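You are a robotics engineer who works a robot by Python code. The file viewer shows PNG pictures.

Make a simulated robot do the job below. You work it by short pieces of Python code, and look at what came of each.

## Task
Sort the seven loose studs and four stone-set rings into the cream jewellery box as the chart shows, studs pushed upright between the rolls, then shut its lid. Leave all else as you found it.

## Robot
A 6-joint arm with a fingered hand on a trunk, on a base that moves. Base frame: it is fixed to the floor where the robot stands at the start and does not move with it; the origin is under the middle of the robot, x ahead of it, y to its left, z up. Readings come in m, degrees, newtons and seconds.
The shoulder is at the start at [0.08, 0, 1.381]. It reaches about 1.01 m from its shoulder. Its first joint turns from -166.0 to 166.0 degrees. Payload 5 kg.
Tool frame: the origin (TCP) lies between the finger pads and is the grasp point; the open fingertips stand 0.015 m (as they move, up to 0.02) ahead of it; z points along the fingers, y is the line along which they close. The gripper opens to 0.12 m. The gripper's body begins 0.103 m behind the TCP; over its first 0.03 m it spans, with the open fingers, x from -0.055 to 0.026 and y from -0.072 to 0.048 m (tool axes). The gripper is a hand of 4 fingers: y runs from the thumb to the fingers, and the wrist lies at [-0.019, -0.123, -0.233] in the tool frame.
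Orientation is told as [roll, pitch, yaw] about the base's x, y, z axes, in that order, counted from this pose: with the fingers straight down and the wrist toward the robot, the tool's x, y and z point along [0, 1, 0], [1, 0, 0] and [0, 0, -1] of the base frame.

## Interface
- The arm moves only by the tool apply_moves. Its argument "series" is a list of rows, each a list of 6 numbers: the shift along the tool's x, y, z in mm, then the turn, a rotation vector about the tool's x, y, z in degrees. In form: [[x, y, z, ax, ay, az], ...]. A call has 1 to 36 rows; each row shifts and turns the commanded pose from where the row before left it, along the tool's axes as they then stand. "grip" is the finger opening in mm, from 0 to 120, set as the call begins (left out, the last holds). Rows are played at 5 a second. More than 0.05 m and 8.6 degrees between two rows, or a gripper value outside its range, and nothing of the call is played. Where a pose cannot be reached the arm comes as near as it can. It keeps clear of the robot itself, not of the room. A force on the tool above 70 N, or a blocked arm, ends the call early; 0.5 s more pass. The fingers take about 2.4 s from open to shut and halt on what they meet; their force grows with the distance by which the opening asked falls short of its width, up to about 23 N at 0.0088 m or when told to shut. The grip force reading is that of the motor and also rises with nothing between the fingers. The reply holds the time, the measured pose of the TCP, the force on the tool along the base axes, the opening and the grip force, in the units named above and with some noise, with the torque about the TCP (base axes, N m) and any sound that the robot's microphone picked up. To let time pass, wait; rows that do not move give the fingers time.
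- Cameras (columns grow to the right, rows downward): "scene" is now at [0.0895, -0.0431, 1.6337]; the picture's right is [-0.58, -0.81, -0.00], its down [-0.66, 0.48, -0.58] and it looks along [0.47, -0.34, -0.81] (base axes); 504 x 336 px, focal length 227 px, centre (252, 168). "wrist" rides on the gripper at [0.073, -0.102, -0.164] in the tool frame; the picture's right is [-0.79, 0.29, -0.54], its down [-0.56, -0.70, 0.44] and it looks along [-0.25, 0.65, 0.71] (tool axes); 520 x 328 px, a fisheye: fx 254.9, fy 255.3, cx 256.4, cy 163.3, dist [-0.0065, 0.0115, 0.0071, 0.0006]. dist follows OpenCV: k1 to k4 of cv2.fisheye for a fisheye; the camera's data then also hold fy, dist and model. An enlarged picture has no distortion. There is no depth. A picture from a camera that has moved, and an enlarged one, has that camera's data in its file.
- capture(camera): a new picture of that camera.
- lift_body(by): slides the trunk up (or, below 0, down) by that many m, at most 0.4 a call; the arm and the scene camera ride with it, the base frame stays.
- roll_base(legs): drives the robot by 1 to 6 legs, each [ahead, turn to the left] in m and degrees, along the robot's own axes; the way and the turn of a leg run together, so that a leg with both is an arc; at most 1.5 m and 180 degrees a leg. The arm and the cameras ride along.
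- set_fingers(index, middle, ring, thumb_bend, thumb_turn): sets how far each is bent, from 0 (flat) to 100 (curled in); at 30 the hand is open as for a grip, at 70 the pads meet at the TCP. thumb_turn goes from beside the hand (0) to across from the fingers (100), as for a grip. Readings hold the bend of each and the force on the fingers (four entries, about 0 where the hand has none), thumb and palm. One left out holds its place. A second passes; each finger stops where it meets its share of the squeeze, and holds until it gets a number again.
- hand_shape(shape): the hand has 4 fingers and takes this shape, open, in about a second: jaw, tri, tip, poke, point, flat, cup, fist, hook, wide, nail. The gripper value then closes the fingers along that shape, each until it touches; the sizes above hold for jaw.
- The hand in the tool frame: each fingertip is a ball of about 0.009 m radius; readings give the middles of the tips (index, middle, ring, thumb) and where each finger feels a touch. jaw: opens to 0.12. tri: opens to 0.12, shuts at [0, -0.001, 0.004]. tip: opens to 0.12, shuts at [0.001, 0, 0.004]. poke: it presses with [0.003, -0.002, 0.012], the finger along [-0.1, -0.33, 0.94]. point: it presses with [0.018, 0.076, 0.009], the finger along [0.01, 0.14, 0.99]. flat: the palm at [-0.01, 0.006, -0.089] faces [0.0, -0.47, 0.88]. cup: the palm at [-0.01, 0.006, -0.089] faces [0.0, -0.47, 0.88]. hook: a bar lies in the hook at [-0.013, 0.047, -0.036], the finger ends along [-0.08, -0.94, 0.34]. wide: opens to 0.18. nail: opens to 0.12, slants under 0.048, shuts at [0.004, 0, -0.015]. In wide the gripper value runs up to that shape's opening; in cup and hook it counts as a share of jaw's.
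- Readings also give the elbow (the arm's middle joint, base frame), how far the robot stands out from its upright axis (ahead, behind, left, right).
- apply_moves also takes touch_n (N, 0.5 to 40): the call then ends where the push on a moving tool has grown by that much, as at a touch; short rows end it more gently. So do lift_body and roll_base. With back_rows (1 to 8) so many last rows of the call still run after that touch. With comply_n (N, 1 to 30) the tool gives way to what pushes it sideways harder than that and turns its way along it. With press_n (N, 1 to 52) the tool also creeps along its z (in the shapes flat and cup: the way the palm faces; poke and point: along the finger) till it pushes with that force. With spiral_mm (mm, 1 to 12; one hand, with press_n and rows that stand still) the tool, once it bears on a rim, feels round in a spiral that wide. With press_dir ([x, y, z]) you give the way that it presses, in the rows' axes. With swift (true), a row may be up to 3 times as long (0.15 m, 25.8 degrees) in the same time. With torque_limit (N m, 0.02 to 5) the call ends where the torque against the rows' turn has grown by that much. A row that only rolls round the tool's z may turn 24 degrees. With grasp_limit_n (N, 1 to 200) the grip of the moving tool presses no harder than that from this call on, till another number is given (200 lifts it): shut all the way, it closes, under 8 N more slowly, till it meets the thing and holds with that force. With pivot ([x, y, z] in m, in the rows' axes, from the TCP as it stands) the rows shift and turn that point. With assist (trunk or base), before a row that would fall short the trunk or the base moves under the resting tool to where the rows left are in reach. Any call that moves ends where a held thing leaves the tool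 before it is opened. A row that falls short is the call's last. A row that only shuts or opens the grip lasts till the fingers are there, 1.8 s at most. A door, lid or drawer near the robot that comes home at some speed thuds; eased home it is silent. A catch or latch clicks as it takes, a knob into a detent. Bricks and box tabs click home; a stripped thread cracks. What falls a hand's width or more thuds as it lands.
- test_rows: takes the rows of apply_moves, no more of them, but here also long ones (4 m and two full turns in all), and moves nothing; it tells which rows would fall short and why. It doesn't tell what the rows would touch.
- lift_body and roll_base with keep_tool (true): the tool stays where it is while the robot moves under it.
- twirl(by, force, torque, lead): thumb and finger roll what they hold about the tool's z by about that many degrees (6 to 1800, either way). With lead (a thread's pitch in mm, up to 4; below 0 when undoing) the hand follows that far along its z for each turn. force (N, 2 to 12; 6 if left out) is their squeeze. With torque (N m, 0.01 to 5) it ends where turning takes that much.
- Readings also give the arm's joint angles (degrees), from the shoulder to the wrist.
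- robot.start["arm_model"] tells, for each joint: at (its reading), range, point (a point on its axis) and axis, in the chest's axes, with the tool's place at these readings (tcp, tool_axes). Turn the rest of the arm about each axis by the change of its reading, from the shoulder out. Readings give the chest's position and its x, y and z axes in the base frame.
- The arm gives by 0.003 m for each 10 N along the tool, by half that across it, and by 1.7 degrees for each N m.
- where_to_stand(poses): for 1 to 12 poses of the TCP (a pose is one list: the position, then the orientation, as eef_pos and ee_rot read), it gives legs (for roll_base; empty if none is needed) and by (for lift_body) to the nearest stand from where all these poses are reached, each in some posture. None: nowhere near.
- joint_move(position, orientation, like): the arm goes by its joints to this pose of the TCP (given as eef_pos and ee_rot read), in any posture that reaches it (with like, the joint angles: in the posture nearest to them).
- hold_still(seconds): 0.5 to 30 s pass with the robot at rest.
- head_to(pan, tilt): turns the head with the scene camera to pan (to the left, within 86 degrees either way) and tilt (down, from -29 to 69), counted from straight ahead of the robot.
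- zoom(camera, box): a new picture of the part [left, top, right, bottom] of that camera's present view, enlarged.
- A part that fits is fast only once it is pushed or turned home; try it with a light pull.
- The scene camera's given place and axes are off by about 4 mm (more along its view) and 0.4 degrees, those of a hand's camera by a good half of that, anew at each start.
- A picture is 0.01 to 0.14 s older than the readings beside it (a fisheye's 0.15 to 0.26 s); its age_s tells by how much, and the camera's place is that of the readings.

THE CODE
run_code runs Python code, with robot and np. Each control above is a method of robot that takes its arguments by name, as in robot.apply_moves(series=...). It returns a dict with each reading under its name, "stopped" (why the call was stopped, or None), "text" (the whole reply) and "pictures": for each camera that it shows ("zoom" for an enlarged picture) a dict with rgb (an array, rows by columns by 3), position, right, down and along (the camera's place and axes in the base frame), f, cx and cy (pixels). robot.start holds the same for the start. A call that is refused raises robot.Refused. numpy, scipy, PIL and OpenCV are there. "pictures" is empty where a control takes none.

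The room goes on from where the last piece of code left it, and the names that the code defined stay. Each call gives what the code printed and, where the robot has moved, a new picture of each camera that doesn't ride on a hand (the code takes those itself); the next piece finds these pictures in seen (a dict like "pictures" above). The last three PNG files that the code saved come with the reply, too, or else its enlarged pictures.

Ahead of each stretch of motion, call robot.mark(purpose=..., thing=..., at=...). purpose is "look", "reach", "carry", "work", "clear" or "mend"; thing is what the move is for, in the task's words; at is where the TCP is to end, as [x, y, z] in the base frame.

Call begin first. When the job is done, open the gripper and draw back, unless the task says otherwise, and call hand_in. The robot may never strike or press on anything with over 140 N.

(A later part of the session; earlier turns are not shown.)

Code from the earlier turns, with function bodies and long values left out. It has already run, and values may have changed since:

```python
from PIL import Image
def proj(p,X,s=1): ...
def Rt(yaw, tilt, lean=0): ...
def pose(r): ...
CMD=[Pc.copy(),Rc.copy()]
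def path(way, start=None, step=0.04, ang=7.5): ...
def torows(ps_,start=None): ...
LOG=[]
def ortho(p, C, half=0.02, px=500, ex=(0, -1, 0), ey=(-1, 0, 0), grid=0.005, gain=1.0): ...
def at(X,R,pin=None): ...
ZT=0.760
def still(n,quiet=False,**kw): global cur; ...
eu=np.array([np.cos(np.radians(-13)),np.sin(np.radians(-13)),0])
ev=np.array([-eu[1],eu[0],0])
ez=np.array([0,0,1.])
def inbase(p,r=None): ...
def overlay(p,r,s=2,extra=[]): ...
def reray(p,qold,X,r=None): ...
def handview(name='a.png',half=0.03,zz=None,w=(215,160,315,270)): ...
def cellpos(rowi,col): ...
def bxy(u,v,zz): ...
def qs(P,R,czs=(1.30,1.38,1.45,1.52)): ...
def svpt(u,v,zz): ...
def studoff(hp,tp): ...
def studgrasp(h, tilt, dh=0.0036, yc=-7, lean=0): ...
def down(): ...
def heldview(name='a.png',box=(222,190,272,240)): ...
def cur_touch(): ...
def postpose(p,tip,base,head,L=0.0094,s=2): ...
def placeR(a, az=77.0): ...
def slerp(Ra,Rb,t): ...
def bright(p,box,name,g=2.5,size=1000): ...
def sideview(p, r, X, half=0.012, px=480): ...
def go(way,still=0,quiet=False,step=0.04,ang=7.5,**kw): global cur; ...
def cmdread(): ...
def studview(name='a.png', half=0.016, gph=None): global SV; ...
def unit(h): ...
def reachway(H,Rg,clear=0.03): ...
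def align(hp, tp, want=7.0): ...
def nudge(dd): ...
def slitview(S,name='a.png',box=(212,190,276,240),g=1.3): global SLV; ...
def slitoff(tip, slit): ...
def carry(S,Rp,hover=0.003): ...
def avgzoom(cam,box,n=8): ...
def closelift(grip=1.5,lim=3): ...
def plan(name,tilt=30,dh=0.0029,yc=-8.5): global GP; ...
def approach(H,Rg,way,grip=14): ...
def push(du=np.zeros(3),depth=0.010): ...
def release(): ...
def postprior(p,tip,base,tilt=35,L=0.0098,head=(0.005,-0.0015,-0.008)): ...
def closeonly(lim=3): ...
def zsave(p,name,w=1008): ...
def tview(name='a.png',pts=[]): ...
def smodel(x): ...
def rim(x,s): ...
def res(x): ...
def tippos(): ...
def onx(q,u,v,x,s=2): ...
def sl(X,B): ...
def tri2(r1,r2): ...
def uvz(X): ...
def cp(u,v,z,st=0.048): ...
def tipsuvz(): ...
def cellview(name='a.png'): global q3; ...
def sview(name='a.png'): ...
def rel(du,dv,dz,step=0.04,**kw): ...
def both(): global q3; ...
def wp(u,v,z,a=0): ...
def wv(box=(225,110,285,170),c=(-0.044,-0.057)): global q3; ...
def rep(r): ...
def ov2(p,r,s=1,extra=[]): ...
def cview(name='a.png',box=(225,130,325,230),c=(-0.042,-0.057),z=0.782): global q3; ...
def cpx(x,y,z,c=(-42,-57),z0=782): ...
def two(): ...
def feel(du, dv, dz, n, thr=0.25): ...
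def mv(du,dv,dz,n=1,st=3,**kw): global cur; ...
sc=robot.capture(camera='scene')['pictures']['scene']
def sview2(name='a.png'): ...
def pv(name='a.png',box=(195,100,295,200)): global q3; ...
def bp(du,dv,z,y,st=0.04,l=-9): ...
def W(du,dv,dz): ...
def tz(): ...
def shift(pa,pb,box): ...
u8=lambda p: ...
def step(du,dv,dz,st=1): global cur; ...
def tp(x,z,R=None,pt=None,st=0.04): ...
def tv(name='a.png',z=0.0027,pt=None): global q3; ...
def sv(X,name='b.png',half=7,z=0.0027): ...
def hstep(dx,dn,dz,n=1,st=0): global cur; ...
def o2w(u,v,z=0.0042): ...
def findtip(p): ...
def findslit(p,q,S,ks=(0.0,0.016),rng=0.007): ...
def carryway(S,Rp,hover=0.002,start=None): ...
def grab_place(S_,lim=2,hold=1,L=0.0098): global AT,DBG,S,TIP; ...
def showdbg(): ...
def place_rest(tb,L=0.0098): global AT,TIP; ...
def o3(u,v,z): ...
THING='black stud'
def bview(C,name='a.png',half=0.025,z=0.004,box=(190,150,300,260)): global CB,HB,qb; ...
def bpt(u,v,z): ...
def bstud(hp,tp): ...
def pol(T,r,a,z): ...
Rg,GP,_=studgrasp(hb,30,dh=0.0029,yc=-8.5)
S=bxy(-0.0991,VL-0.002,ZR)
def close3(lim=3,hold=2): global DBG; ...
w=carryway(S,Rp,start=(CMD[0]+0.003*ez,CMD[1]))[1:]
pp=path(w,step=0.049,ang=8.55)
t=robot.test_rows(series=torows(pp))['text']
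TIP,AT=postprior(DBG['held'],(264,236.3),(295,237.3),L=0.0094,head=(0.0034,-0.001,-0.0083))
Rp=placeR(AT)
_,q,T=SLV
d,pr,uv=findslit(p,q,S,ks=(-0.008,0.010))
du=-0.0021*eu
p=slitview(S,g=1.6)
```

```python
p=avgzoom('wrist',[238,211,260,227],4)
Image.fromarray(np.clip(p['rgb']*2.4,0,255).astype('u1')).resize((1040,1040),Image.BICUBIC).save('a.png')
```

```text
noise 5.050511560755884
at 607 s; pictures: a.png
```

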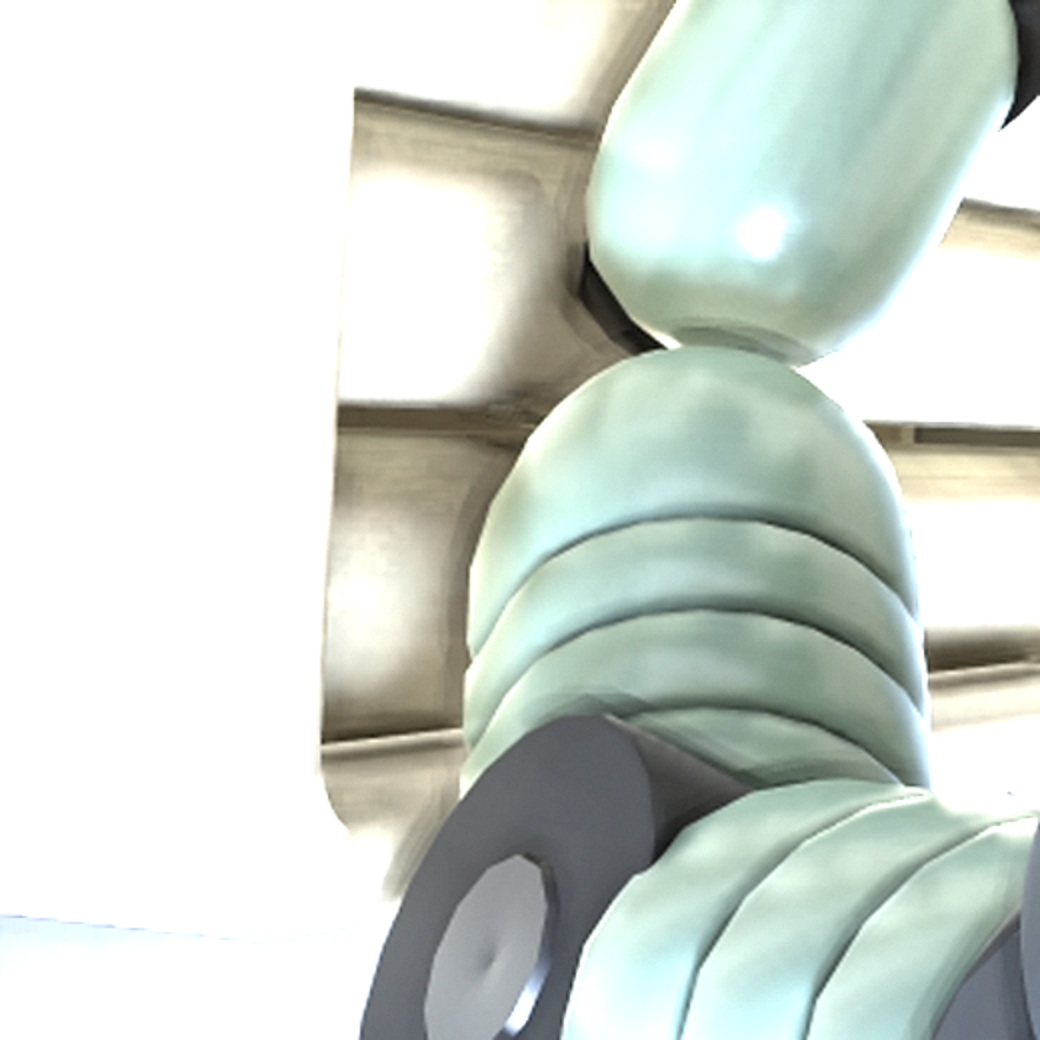

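```python
r=go([(CMD[0]-0.0009*eu,CMD[1]),(CMD[0]-0.0009*eu-0.002*ez,CMD[1],0.0007)],touch_n=1.5);print(uvz(CMD[0]+CMD[1]@TIP))
r=still(1,quiet=True)
p=avgzoom('wrist',[238,211,260,227],2)
Image.fromarray(np.clip(p['rgb']*2.4,0,255).astype('u1')).resize((1040,1040),Image.BICUBIC).save('a.png')
```

```text
t 608.3 pos [0.5174, -0.3582, 0.7811] rot [-35.1, -0.8, -47.4] F [0.5, 0.4, 0.7] open 0.0 gf 2.1 ff [2.9, 0.0, 0.1, 0.0, 2.1, 0.0] stop stopped in row 4: the force on the tool changed by as much as was asked; the commanded pose now lies on the row's line, as far along as the tool got
  tips [0.0053, 0.0087, -0.0135] [0.0036, -0.0119, -0.0158] q [-98.3, 14.7, 0.0, 84.3, -50.7, -105.7, 42.4] chz 1.3509
   ['touch: [[0.0044, 0.003, -0.0059], -, -, [0.0026, -0.0059, -0.0055]]', "joints allow a turn about the tool's z of: [20.0, -120.0]", "stopped in row 4: the force on the tool changed by as much as was asked; the commanded pose now lies on the row's line, as far along as the tool got"]
[-101.5  105.8  776. ]
noise 6.3592332808838945
at 609 s; pictures: scene, a.png
```

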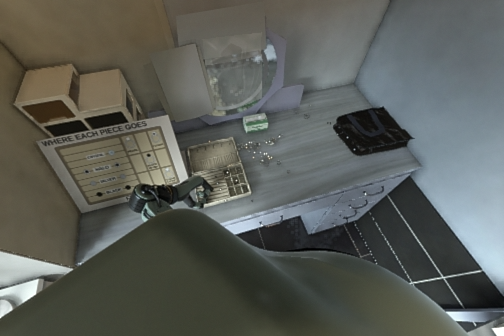

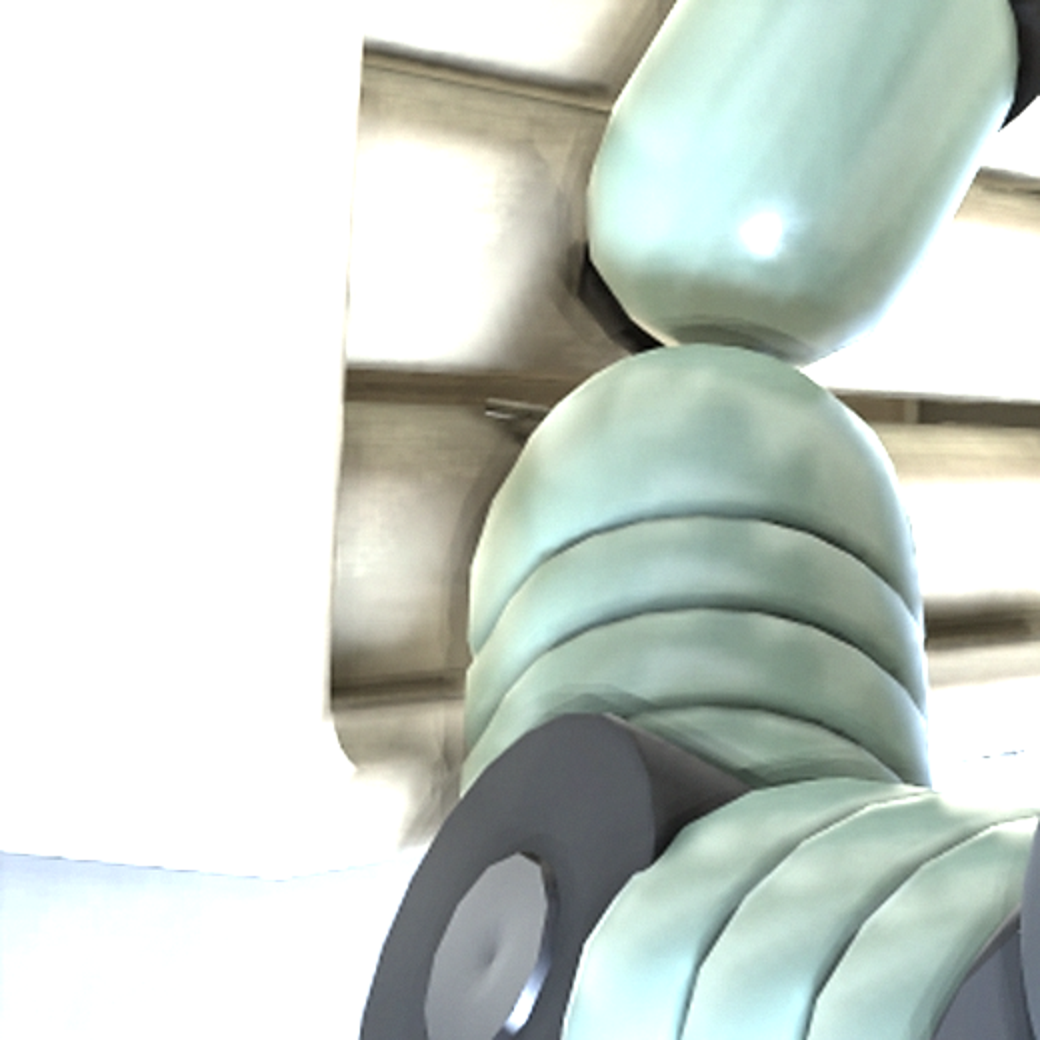

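```python
r=go([(CMD[0]+0.0012*eu+0.0002*ez,CMD[1])],still=2);print(uvz(CMD[0]+CMD[1]@TIP))
p=avgzoom('wrist',[238,211,260,227],2)
Image.fromarray(np.clip(p['rgb']*2.4,0,255).astype('u1')).resize((1040,1040),Image.BICUBIC).save('a.png')
```

```text
t 609.4 pos [0.5169, -0.3597, 0.7821] rot [-35.1, -0.8, -47.4] F [0.3, 0.3, 0.6] open 0.0 gf 1.8 ff [2.1, 0.0, 0.1, 0.0, 1.9, 0.1] stop None
  tips [0.0053, 0.0087, -0.0135] [0.0036, -0.0119, -0.0158] q [-98.2, 14.8, 0.0, 84.4, -50.8, -105.7, 42.3] chz 1.3509
   ['mean force: [-0.02, -0.34, -0.17]', 'touch: [[0.0029, 0.0016, -0.0064], -, -, [0.0019, -0.0056, -0.0064]]', "joints allow a turn about the tool's z of: [20.0, -120.0]"]
[-100.8  105.1  776.5]
noise 1.2885694080319117
at 609 s; pictures: scene, a.png
```

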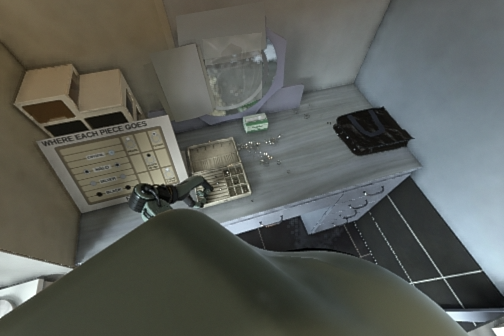

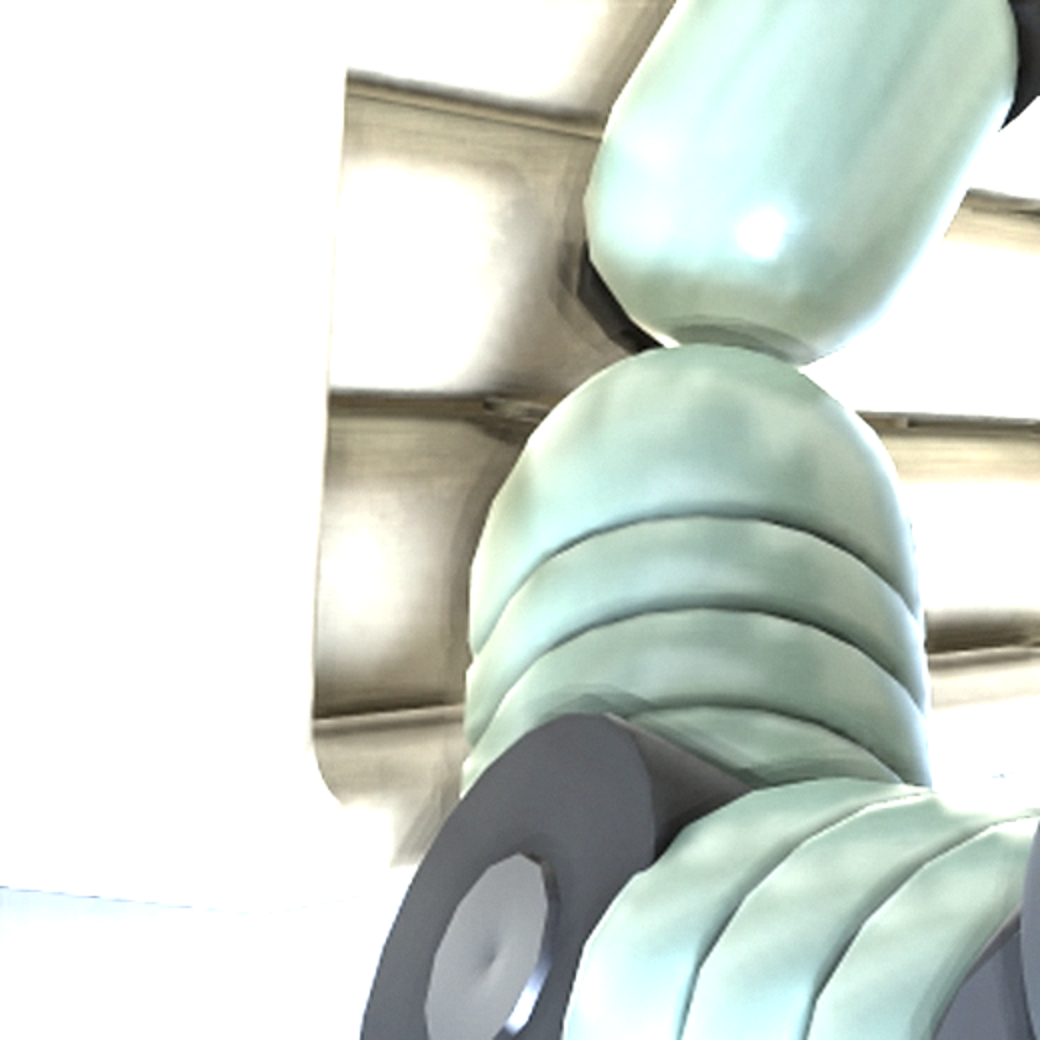

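```python
r=go([(CMD[0]-0.001*ez,CMD[1])],still=1)
p=release()
```

```text
t 610.3 pos [0.5182, -0.359, 0.7805] rot [-35.2, -1.0, -47.8] F [0.0, 0.1, 3.0] open 0.0 gf 2.3 ff [5.6, 0.0, 0.0, 0.0, 2.4, 0.0] stop None
  tips [0.0053, 0.0087, -0.0135] [0.0036, -0.0119, -0.0158] q [-98.1, 15.0, 0.0, 83.9, -50.8, -105.8, 42.9] chz 1.351
   ['touch: [[0.0077, 0.0035, -0.0057], -, -, [0.0037, -0.0061, -0.0058]]', "joints allow a turn about the tool's z of: [20.0, -120.0]"]
tip vs slot: u -1.3 v 1.2 z -4.6 cam u -1.0
tip vs slot: u -1.3 v 0.4 z 6.8 cam u -0.8
at 613 s; pictures: scene, b.png, a.png
```

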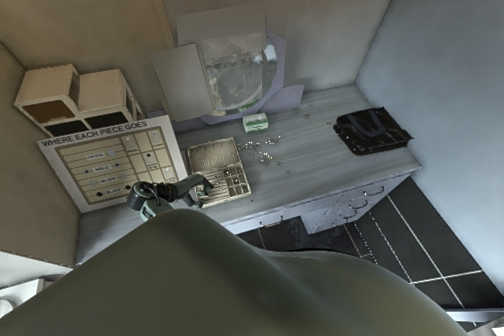

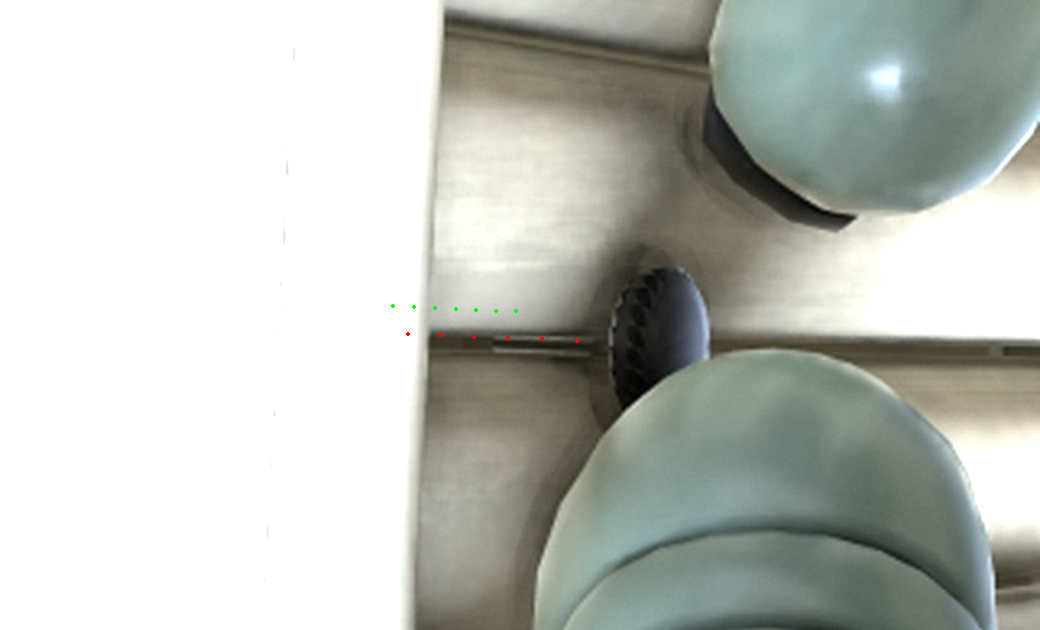

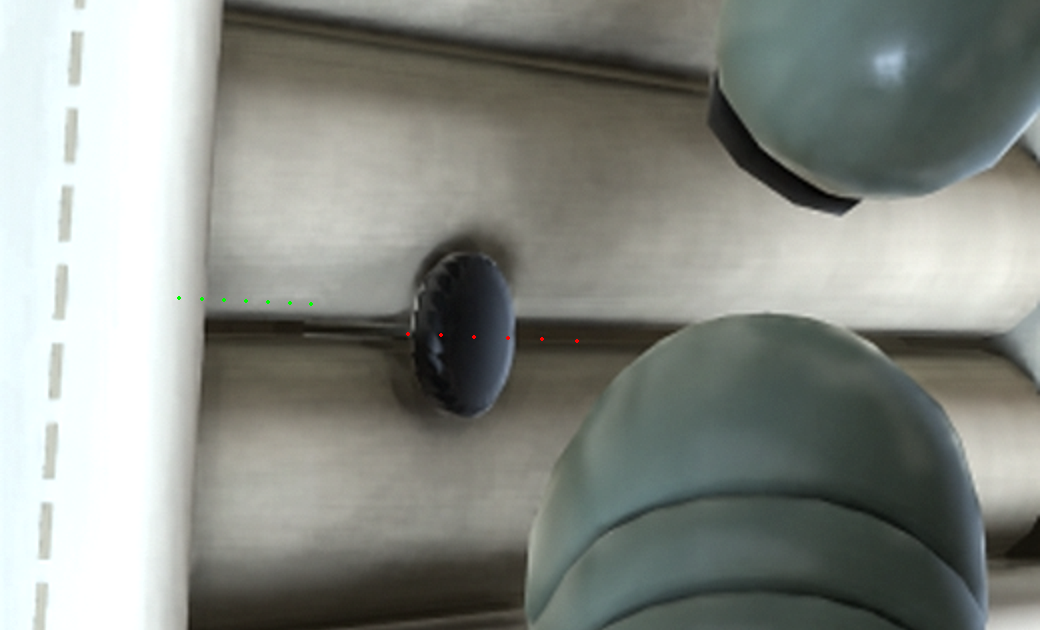

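```python
SCO=0.0076*eu-0.0035*ev
def scfix(p):
    q=dict(p);q['position']=np.array(p['position'])+SCO;return q
Ca=bxy(-0.14,-0.07,ZT+0.003);u=proj(scfix(sc),Ca)
pa_=scfix(avgzoom('scene',[float(u[0]-15),float(u[1]-10),float(u[0]+15),float(u[1]+10)],8))
ortho(pa_,Ca,0.035,1050,ex=-ev,ey=-eu,grid=0.005,gain=1.3).save('a.png')
print(robot.start['arm_model'] if False else [ (j.get('range')) for j in robot.start['arm_model'].get('joints',[])] if isinstance(robot.start['arm_model'],dict) else None)
```

```text
noise 1.1325402248883594
[]
at 613 s; pictures: a.png
```

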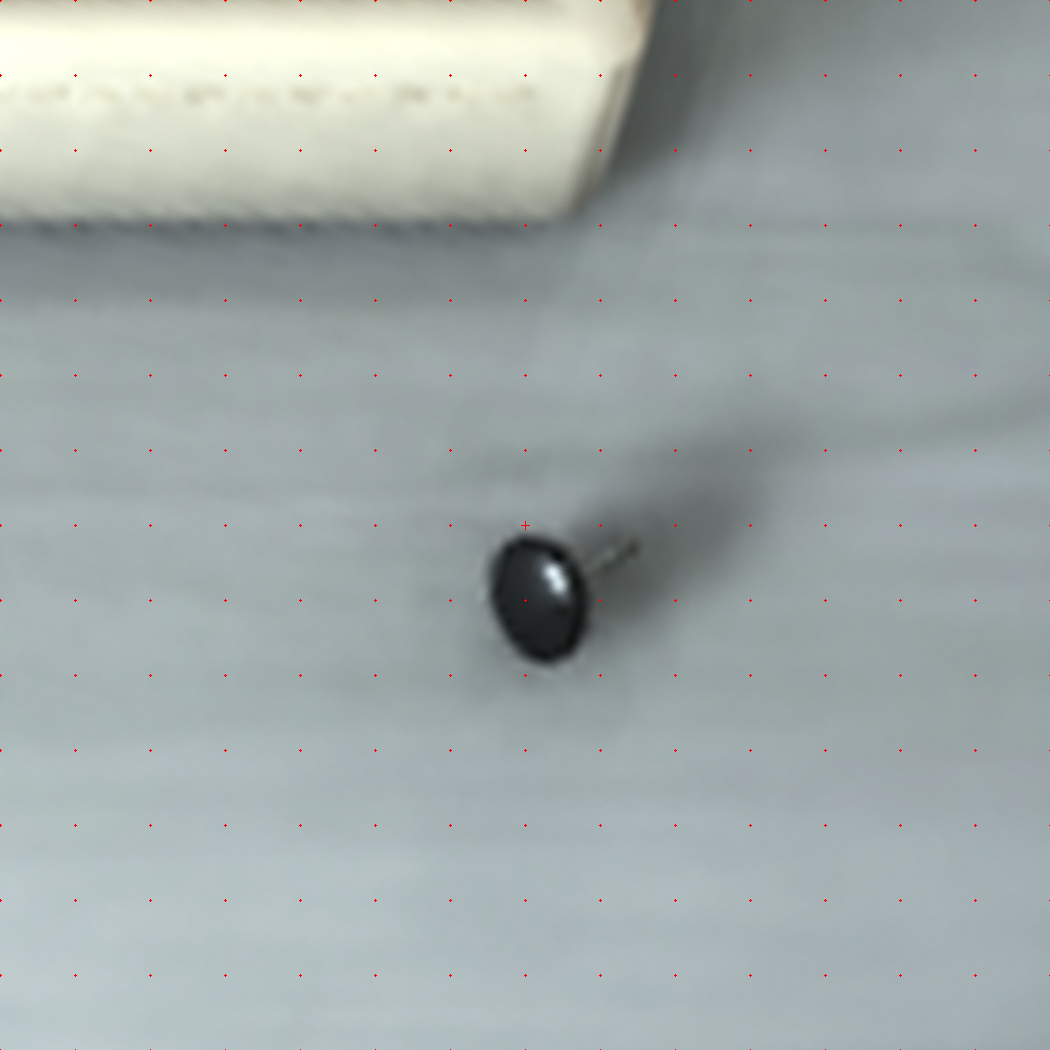

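```python
TCc=np.array([0.003,-0.0168,-0.0170]);Ra_=Rt(-99,5)
Ha=bxy(-0.1453,-0.0708,ZT+0.004)
X1=bxy(-0.1385,-0.0585,ZT+0.0125)
I0=CMD[0]+CMD[1]@TCc;A=I0+(X1-I0)*0.12;A[2]=0.820;B=I0+(X1-I0)*0.85;B[2]=0.815
way=[at(A,slerp(CMD[1],Ra_,0.14),TCc),at(B,slerp(CMD[1],Ra_,0.88),TCc),at(X1+0.022*ez,Ra_,TCc),at(X1,Ra_,TCc)+(0.011,)]
t=robot.test_rows(series=torows(path(way)))['text'];print(t[:300])
for yaw in (-111,-120,-128):
    print(yaw,robot.test_rows(series=torows(path(way+[at(bxy(-0.156,-0.077,ZT+0.0048),Rt(yaw,30),GP)])))['text'][:200])
if t.startswith('every'):
    robot.mark(purpose='reach',thing=THING,at=list(way[-1][0]))
    r=go(way,grip=14,still=2,grasp_limit_n=200);bview(Ha)
    sv(Ha)
```

```text
every row is in reach
fingertips at the last pose, as now bent (base frame): [[0.445, -0.536, 0.77], [0.429, -0.513, 0.811], [0.407, -0.506, 0.818], [0.448, -0.506, 0.773]]
-111 every row is in reach
fingertips at the last pose, as now bent (base frame): [[0.42, -0.532, 0.77], [0.394, -0.501, 0.799], [0.373, -0.49, 0.796], [0.428, -0.503, 0.771]]
-120 every row is in reach
fingertips at the last pose, as now bent (base frame): [[0.418, -0.531, 0.77], [0.397, -0.496, 0.799], [0.378, -0.482, 0.796], [0.43, -0.503, 0.771]]
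-128 every row is in reach
fingertips at the last pose, as now bent (base frame): [[0.416, -0.53, 0.77], [0.4, -0.492, 0.799], [0.384, -0.475, 0.796], [0.432, -0.504, 0.771]]
t 616.1 pos [0.4436, -0.5208, 0.7555] rot [5.0, 0.1, -99.1] F [-0.2, -0.1, -1.0] open 0.0126 gf 0.0 ff [0.0, 0.0, 0.0, 0.0, 0.0, 0.0] stop None
  tips [0.0048, 0.0165, -0.0137] [0.0032, -0.0162, -0.0173] q [-71.3, -1.6, 0.0, 105.5, -37.3, -97.4, 85.2] chz 1.3509
   ['mean force: [0.47, 0.1, -0.14]', "joints allow a turn about the tool's z of: [30.0, -180.0]"]
noise 1.775810389208388
index [-134.3  -92.   769.4] thumb [-138.5  -59.5  772.9] cam [-87.   30.  925.1]
noise 1.129935350382896
at 616 s; pictures: scene, a.png, b.png
```

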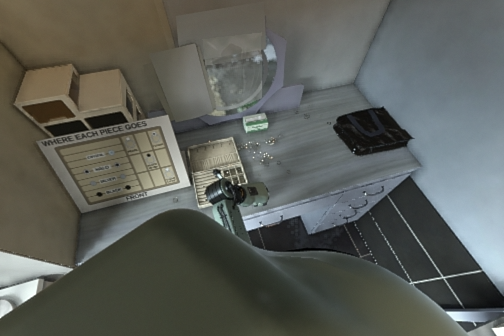

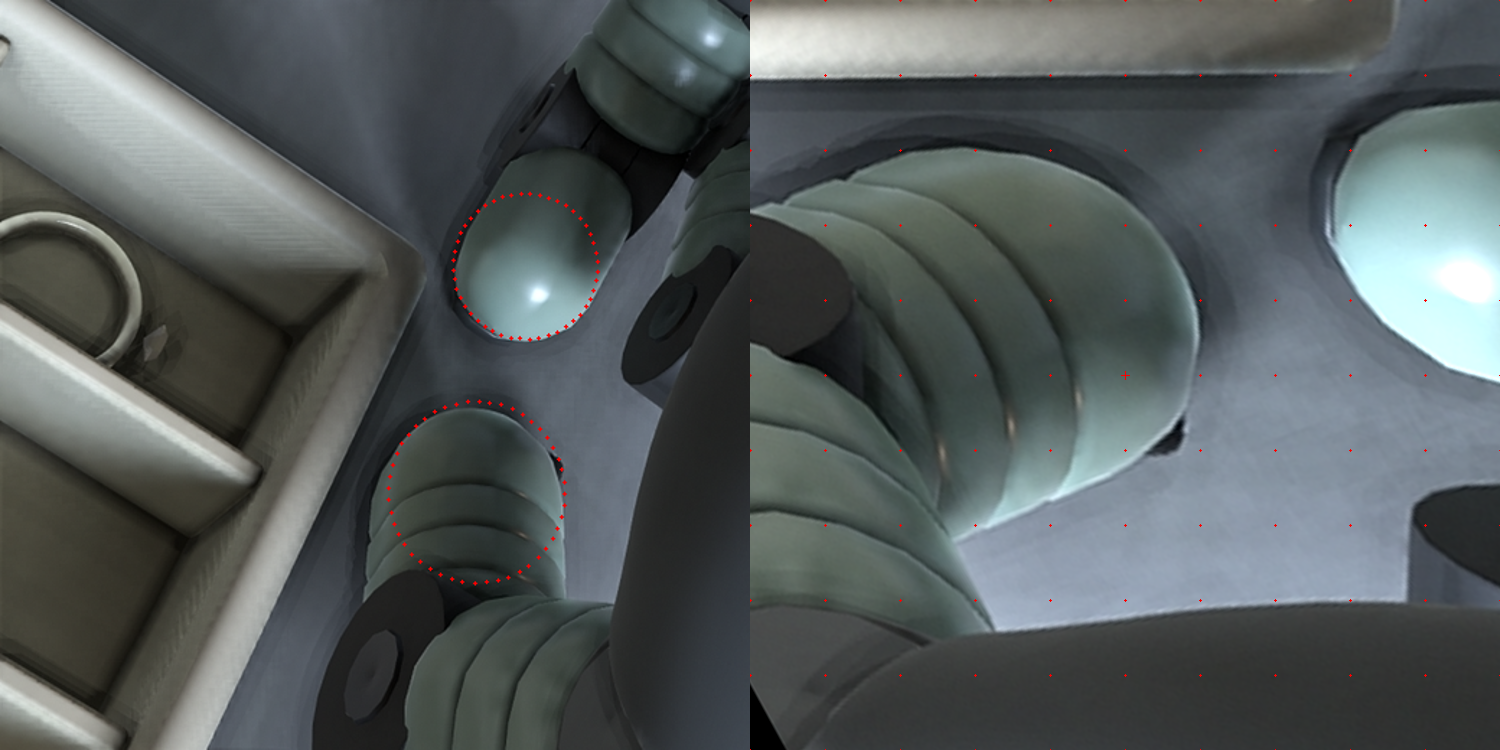

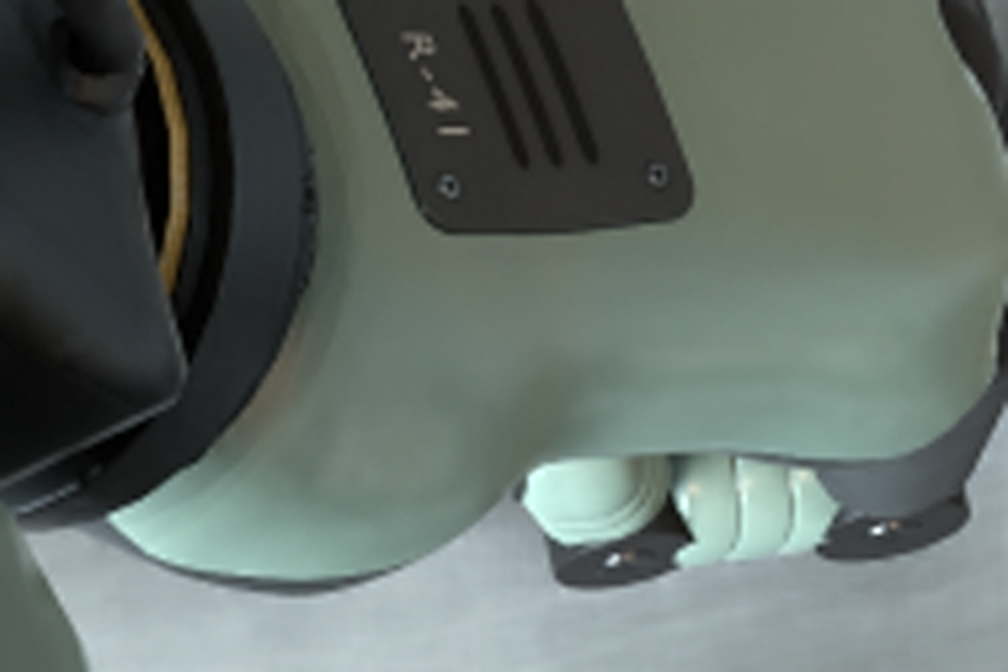

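```python
zt=(CMD[0]+CMD[1]@TCc)[2]+0.0002
way=[at(bxy(-0.1362,-0.0650,zt),Ra_,TCc),at(bxy(-0.1495,-0.0720,zt),Ra_,TCc)+(0.004,)]
robot.mark(purpose='work',thing=THING,at=list(way[-1][0]))
r=go(way,still=1)
Hp=bxy(-0.158,-0.077,ZT+0.0043);Rg=Rt(-115,30)
robot.mark(purpose='reach',thing=THING,at=list(at(Hp,Rg,GP)[0]))
r=go([(CMD[0]+0.002*eu+0.002*ev+0.010*ez,CMD[1]),at(Hp+0.003*ev+0.016*ez,Rg,GP)],still=2)
bview(Hp)
```

```text
t 617.6 pos [0.4307, -0.5311, 0.7558] rot [5.0, 0.1, -99.0] F [0.4, -0.3, -0.1] open 0.0126 gf 0.0 ff [0.0, 0.0, 0.0, 0.1, 0.0, 0.1] stop None
  tips [0.0048, 0.0165, -0.0137] [0.0032, -0.0162, -0.0173] q [-69.3, -3.3, 0.0, 107.3, -37.0, -96.3, 83.6] chz 1.3509
   ["joints allow a turn about the tool's z of: [30.0, -180.0]"]
t 619.2 pos [0.428, -0.5142, 0.7708] rot [30.4, 0.2, -115.1] F [-0.2, 0.3, -0.5] open 0.0126 gf 0.0 ff [0.1, 0.0, 0.1, 0.1, 0.0, 0.0] stop None
  tips [0.0048, 0.0165, -0.0137] [0.0032, -0.0162, -0.0173] q [-78.4, -11.8, 0.0, 111.3, -45.4, -89.3, 120.5] chz 1.3498
   ['mean force: [0.1, 0.23, 0.47]', "joints allow a turn about the tool's z of: [60.0, -70.0]"]
noise 1.156117728038813
index [-162.7  -89.9  784.8] thumb [-159.   -57.3  787.2] cam [-153.4   29.1  949.4]
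at 619 s; pictures: scene, a.png
```

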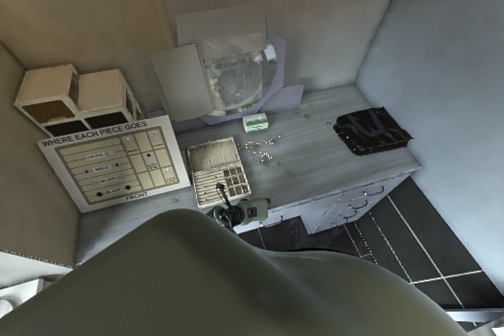

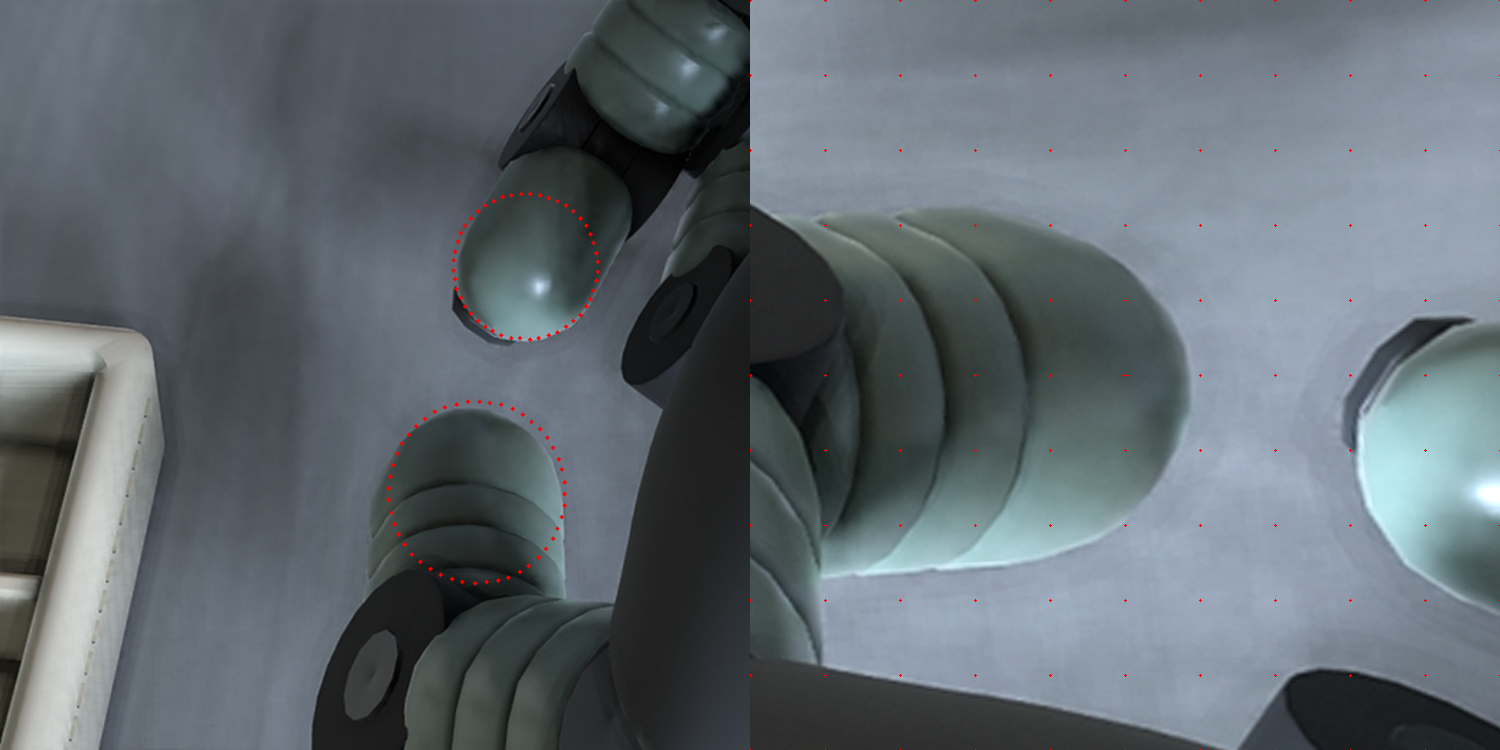

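```python
u=proj(scfix(sc),Hp);print(u)
pa_=scfix(avgzoom('scene',[float(u[0]-24),float(u[1]-16),float(u[0]+24),float(u[1]+16)],4))
ortho(pa_,Hp,0.05,800,ex=-ev,ey=-eu,grid=0.01,gain=1.3).save('a.png')
```

```text
[254.6688 203.1115]
noise 1.1304908436964884
at 619 s; pictures: a.png
```

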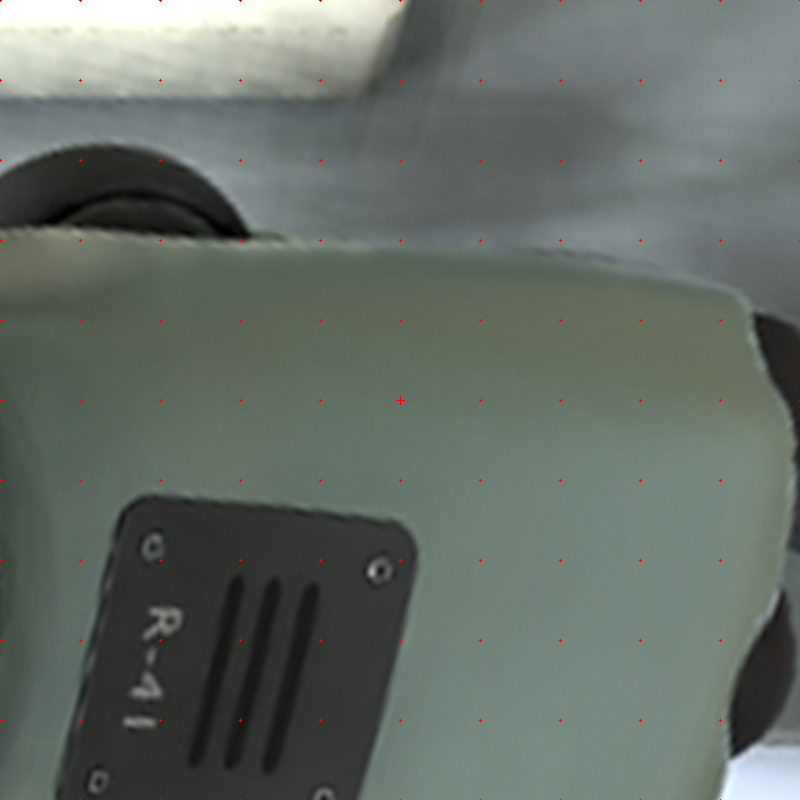

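```python
r=go([at(Hp+0.005*ev+0.0105*ez,Rg,GP)],grip=20,still=3)
bview(Hp)
```

```text
t 620.0 pos [0.4283, -0.5123, 0.764] rot [30.3, 0.2, -115.1] F [0.0, -0.1, 0.1] open 0.0191 gf 0.0 ff [0.0, 0.0, 0.1, 0.1, 0.0, 0.0] stop None
  tips [0.0042, 0.0192, -0.0141] [0.0033, -0.0203, -0.0172] q [-78.7, -11.9, 0.0, 110.4, -45.4, -88.9, 121.3] chz 1.3498
   ['mean force: [-0.21, 0.42, 0.02]', "joints allow a turn about the tool's z of: [60.0, -70.0]"]
noise 3.082572316392446
index [-164.   -90.4  778.8] thumb [-158.   -51.3  781.1] cam [-153.4   31.1  943.4]
at 620 s; pictures: scene, a.png
```

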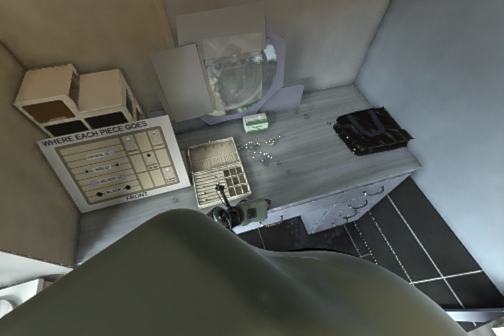

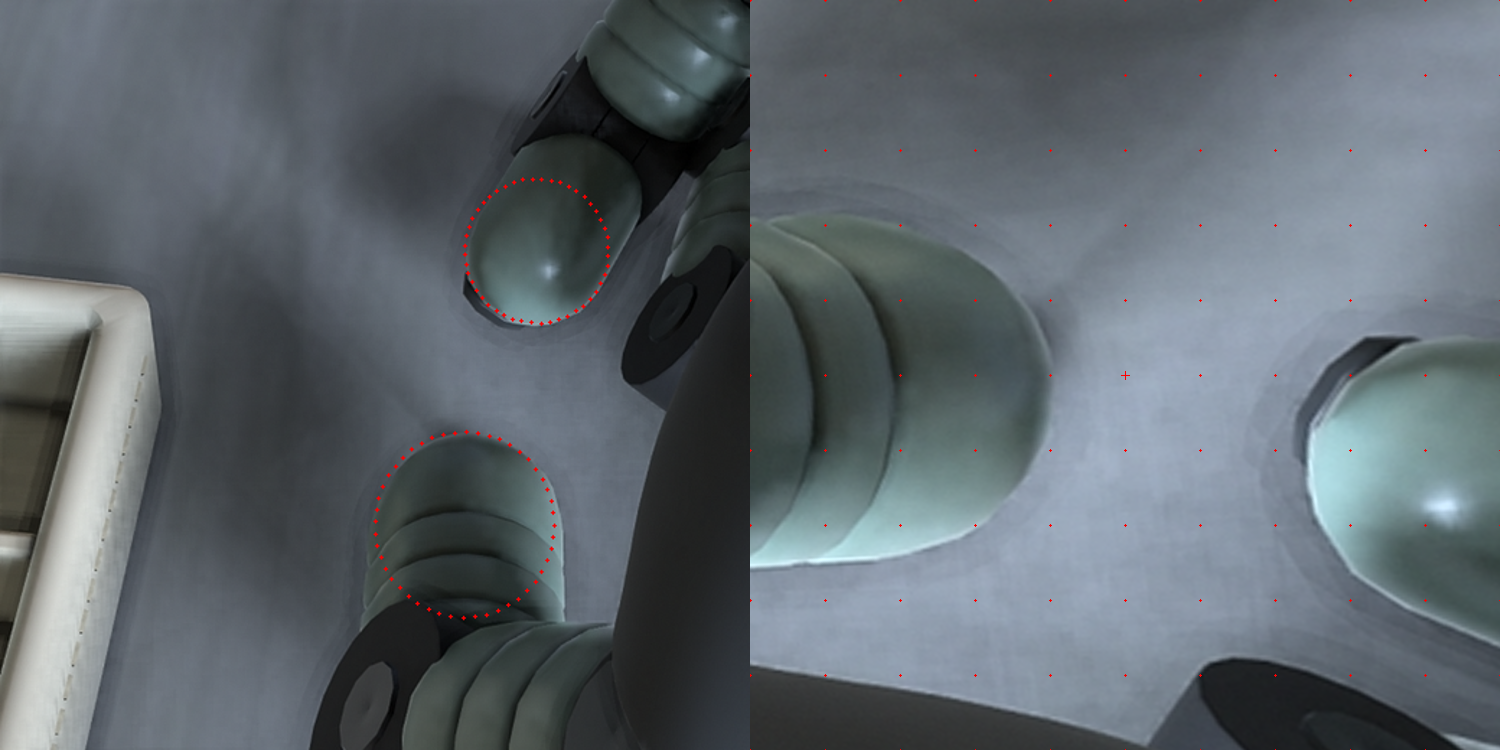

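```python
robot.mark(purpose='reach',thing=THING,at=list(CMD[0]+0.013*ev))
r=go([(CMD[0]+0.013*ev+0.0015*ez,CMD[1])],still=3)
bview(Hp+0.01*ev)
```

```text
t 620.9 pos [0.4277, -0.5, 0.7672] rot [30.3, 0.2, -115.1] F [0.5, -0.6, -0.8] open 0.0191 gf 0.2 ff [0.0, 0.0, 0.0, 0.0, 0.0, 0.1] stop None
  tips [0.0042, 0.0192, -0.0141] [0.0033, -0.0203, -0.0172] q [-81.0, -11.6, 0.0, 110.6, -45.7, -90.9, 122.6] chz 1.3498
   ['mean force: [-0.01, 0.29, -0.14]', "joints allow a turn about the tool's z of: [60.0, -70.0]"]
noise 2.245354882454975
index [-165.1  -77.6  780.8] thumb [-159.2  -38.5  783.1] cam [-154.7   43.8  945.4]
at 621 s; pictures: scene, a.png
```

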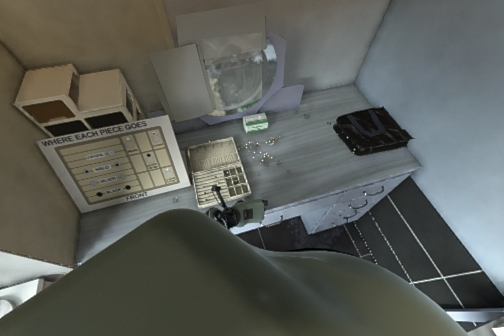

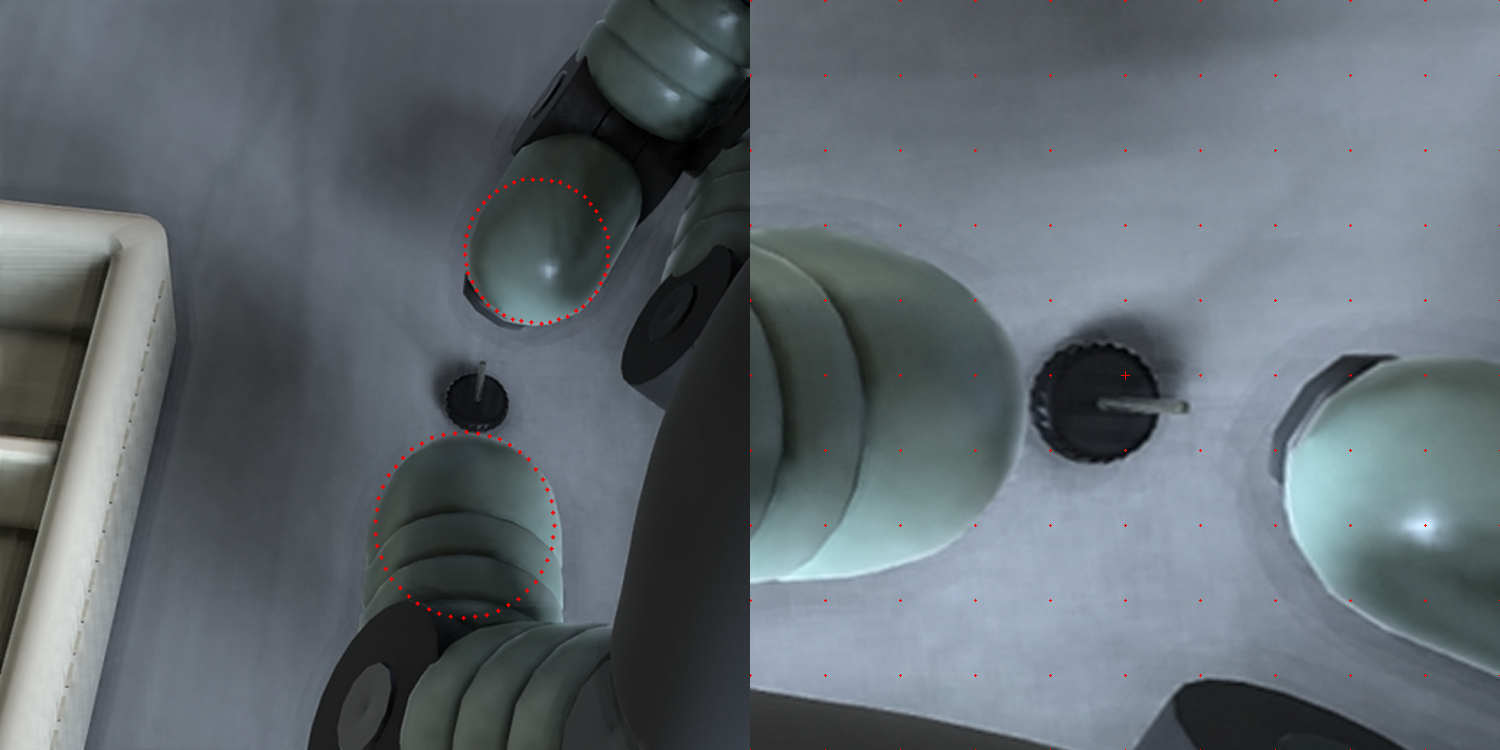

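```python
import linecache
print(tp.__code__.co_filename, tv.__code__.co_filename, o2w.__code__.co_filename)
for l in LOG[318:338]:
    Pm,Rm=pose(l);T=Pm+Rm@np.array([0.0086,-0.0133,-0.0062])-np.array([0.4827,-0.6064,0.76]);h_=unit(25)
    print(l['clock'],l['ee_rot'],'edge %.1f %.1f %.1f'%(T@h_*1e3,T@np.cross(ez,h_)*1e3,T[2]*1e3),l['finger forces'][4])
```

```text
code260 code262 code281
541.2 [8.0, -3.8, -45.5] edge 18.9 14.2 11.9 0.9
542.5 [7.8, -4.0, -13.5] edge -24.4 11.4 10.2 0.1
544.5 [9.9, -4.2, -13.8] edge 16.6 17.8 13.4 0.0
544.9 [9.9, -4.2, -13.8] edge 17.0 17.9 13.9 0.0
545.3 [9.9, -4.2, -13.8] edge 17.5 17.4 12.4 0.0
545.8 [9.9, -4.2, -13.8] edge 17.5 17.3 11.9 1.4
547.4 [9.8, -4.2, -13.9] edge 24.5 27.2 10.3 2.7
550.2 [-11.7, -2.9, -12.4] edge -14.5 -2.4 9.0 0.3
552.3 [-25.0, -1.0, -12.4] edge -22.4 -13.3 9.1 0.0
553.8 [-25.0, -1.0, -12.4] edge -13.7 -1.9 11.4 0.0
554.7 [-25.0, -1.0, -12.4] edge -19.6 -10.7 10.6 0.0
555.2 [-25.0, -1.0, -12.4] edge -19.6 -11.1 9.4 0.0
556.7 [-25.0, -1.0, -12.4] edge -13.6 -1.7 9.2 0.0
559.4 [-24.9, -0.8, -64.1] edge -18.4 -1.5 10.3 0.0
559.9 [-24.9, -0.8, -64.1] edge -17.2 -0.9 9.3 0.0
561.2 [-24.9, -0.8, -64.1] edge -6.6 -0.3 9.7 0.0
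563.7 [-24.9, -0.8, -64.1] edge 5.0 0.0 5.3 0.1
564.4 [-24.9, -0.8, -64.1] edge 4.9 -0.7 8.4 0.0
565.3 [-24.9, -0.8, -64.1] edge -1.0 0.1 17.4 0.1
567.8 [24.9, 0.1, -54.3] edge -8.5 -1.2 7.0 0.0
at 621 s; pictures: none, as the robot has not moved
```

```python
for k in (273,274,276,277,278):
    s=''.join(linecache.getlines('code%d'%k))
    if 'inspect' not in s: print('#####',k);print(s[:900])
# geometry of the black stud from the last picture
Bc=bpt(1097,403,0.0020);o=qb['position'];Xt=bpt(1188,408,0.004)
dirv=(Xt-o);dxy=dirv[:2];t=((Bc-o)[:2]@dxy)/(dxy@dxy);print('base',uvz(Bc),'tip',uvz(o+dirv*t))
```

```text
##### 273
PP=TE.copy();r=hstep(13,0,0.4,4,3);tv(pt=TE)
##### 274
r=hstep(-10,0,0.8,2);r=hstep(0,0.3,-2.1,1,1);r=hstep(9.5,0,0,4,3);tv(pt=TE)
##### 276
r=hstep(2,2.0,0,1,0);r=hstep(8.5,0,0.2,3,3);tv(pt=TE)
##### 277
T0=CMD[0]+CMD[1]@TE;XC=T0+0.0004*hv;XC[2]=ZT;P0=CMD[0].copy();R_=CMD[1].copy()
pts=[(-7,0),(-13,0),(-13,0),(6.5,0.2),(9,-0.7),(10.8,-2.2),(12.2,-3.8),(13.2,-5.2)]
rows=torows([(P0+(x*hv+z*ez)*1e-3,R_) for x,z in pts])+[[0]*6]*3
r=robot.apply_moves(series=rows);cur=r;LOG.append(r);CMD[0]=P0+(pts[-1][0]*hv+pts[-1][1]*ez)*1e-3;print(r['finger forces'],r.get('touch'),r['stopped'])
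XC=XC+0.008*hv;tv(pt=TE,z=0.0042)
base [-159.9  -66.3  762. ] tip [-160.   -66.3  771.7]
at 621 s; pictures: none, as the robot has not moved
```

```python
XC=Bc.copy();XC[2]=ZT;hh=3.;hv=unit(hh);n_=np.cross(ez,hv);R1=Rt(hh-90,-25,-1);TE=np.array([0.0086,-0.0133,-0.0062]);PP=TE
T0=CMD[0]+CMD[1]@TE;print((T0-XC)@hv,(T0-XC)@n_,T0[2]-ZT)
A=T0+0.008*ez
way=[at(A,slerp(CMD[1],R1,0.1),TE),tp(-13,19,slerp(CMD[1],R1,0.9)),tp(-13,13),tp(-13,9.2)]
t=robot.test_rows(series=torows(path(way+[tp(13.2,4)])))['text'];print(t[:200])
if t.startswith('every'):
    robot.mark(purpose='mend',thing=THING,at=list(tp(13.2,4)[0]))
    r=go(way,grip=14.5,still=3);tv(z=0.002,pt=TE)
```

```text
0.014032193762034689 0.015645746323849553 0.01623677461706796
every row is in reach
fingertips at the last pose, as now bent (base frame): [[0.44, -0.538, 0.773], [0.443, -0.514, 0.817], [0.427, -0.511, 0.836], [0.438, -0.499, 0.776]]
t 623.7 pos [0.4026, -0.52, 0.7671] rot [-25.2, -0.8, -86.7] F [-0.4, 0.5, -0.2] open 0.013 gf 0.0 ff [0.0, 0.1, 0.0, 0.1, 0.0, 0.0] stop None
  tips [0.0037, 0.0158, -0.0138] [0.0024, -0.0163, -0.0161] q [-72.7, 5.7, 0.0, 96.8, -45.7, -112.1, 56.9] chz 1.3498
   ['mean force: [-0.03, 0.13, -0.02]', "joints allow a turn about the tool's z of: [0.0, -130.0]"]
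noise 1.2780694999521203
pt along -13.5 across 0.9 z 8.9 cam [112.1  92.  122.5]
at 624 s; pictures: scene, a.png
```

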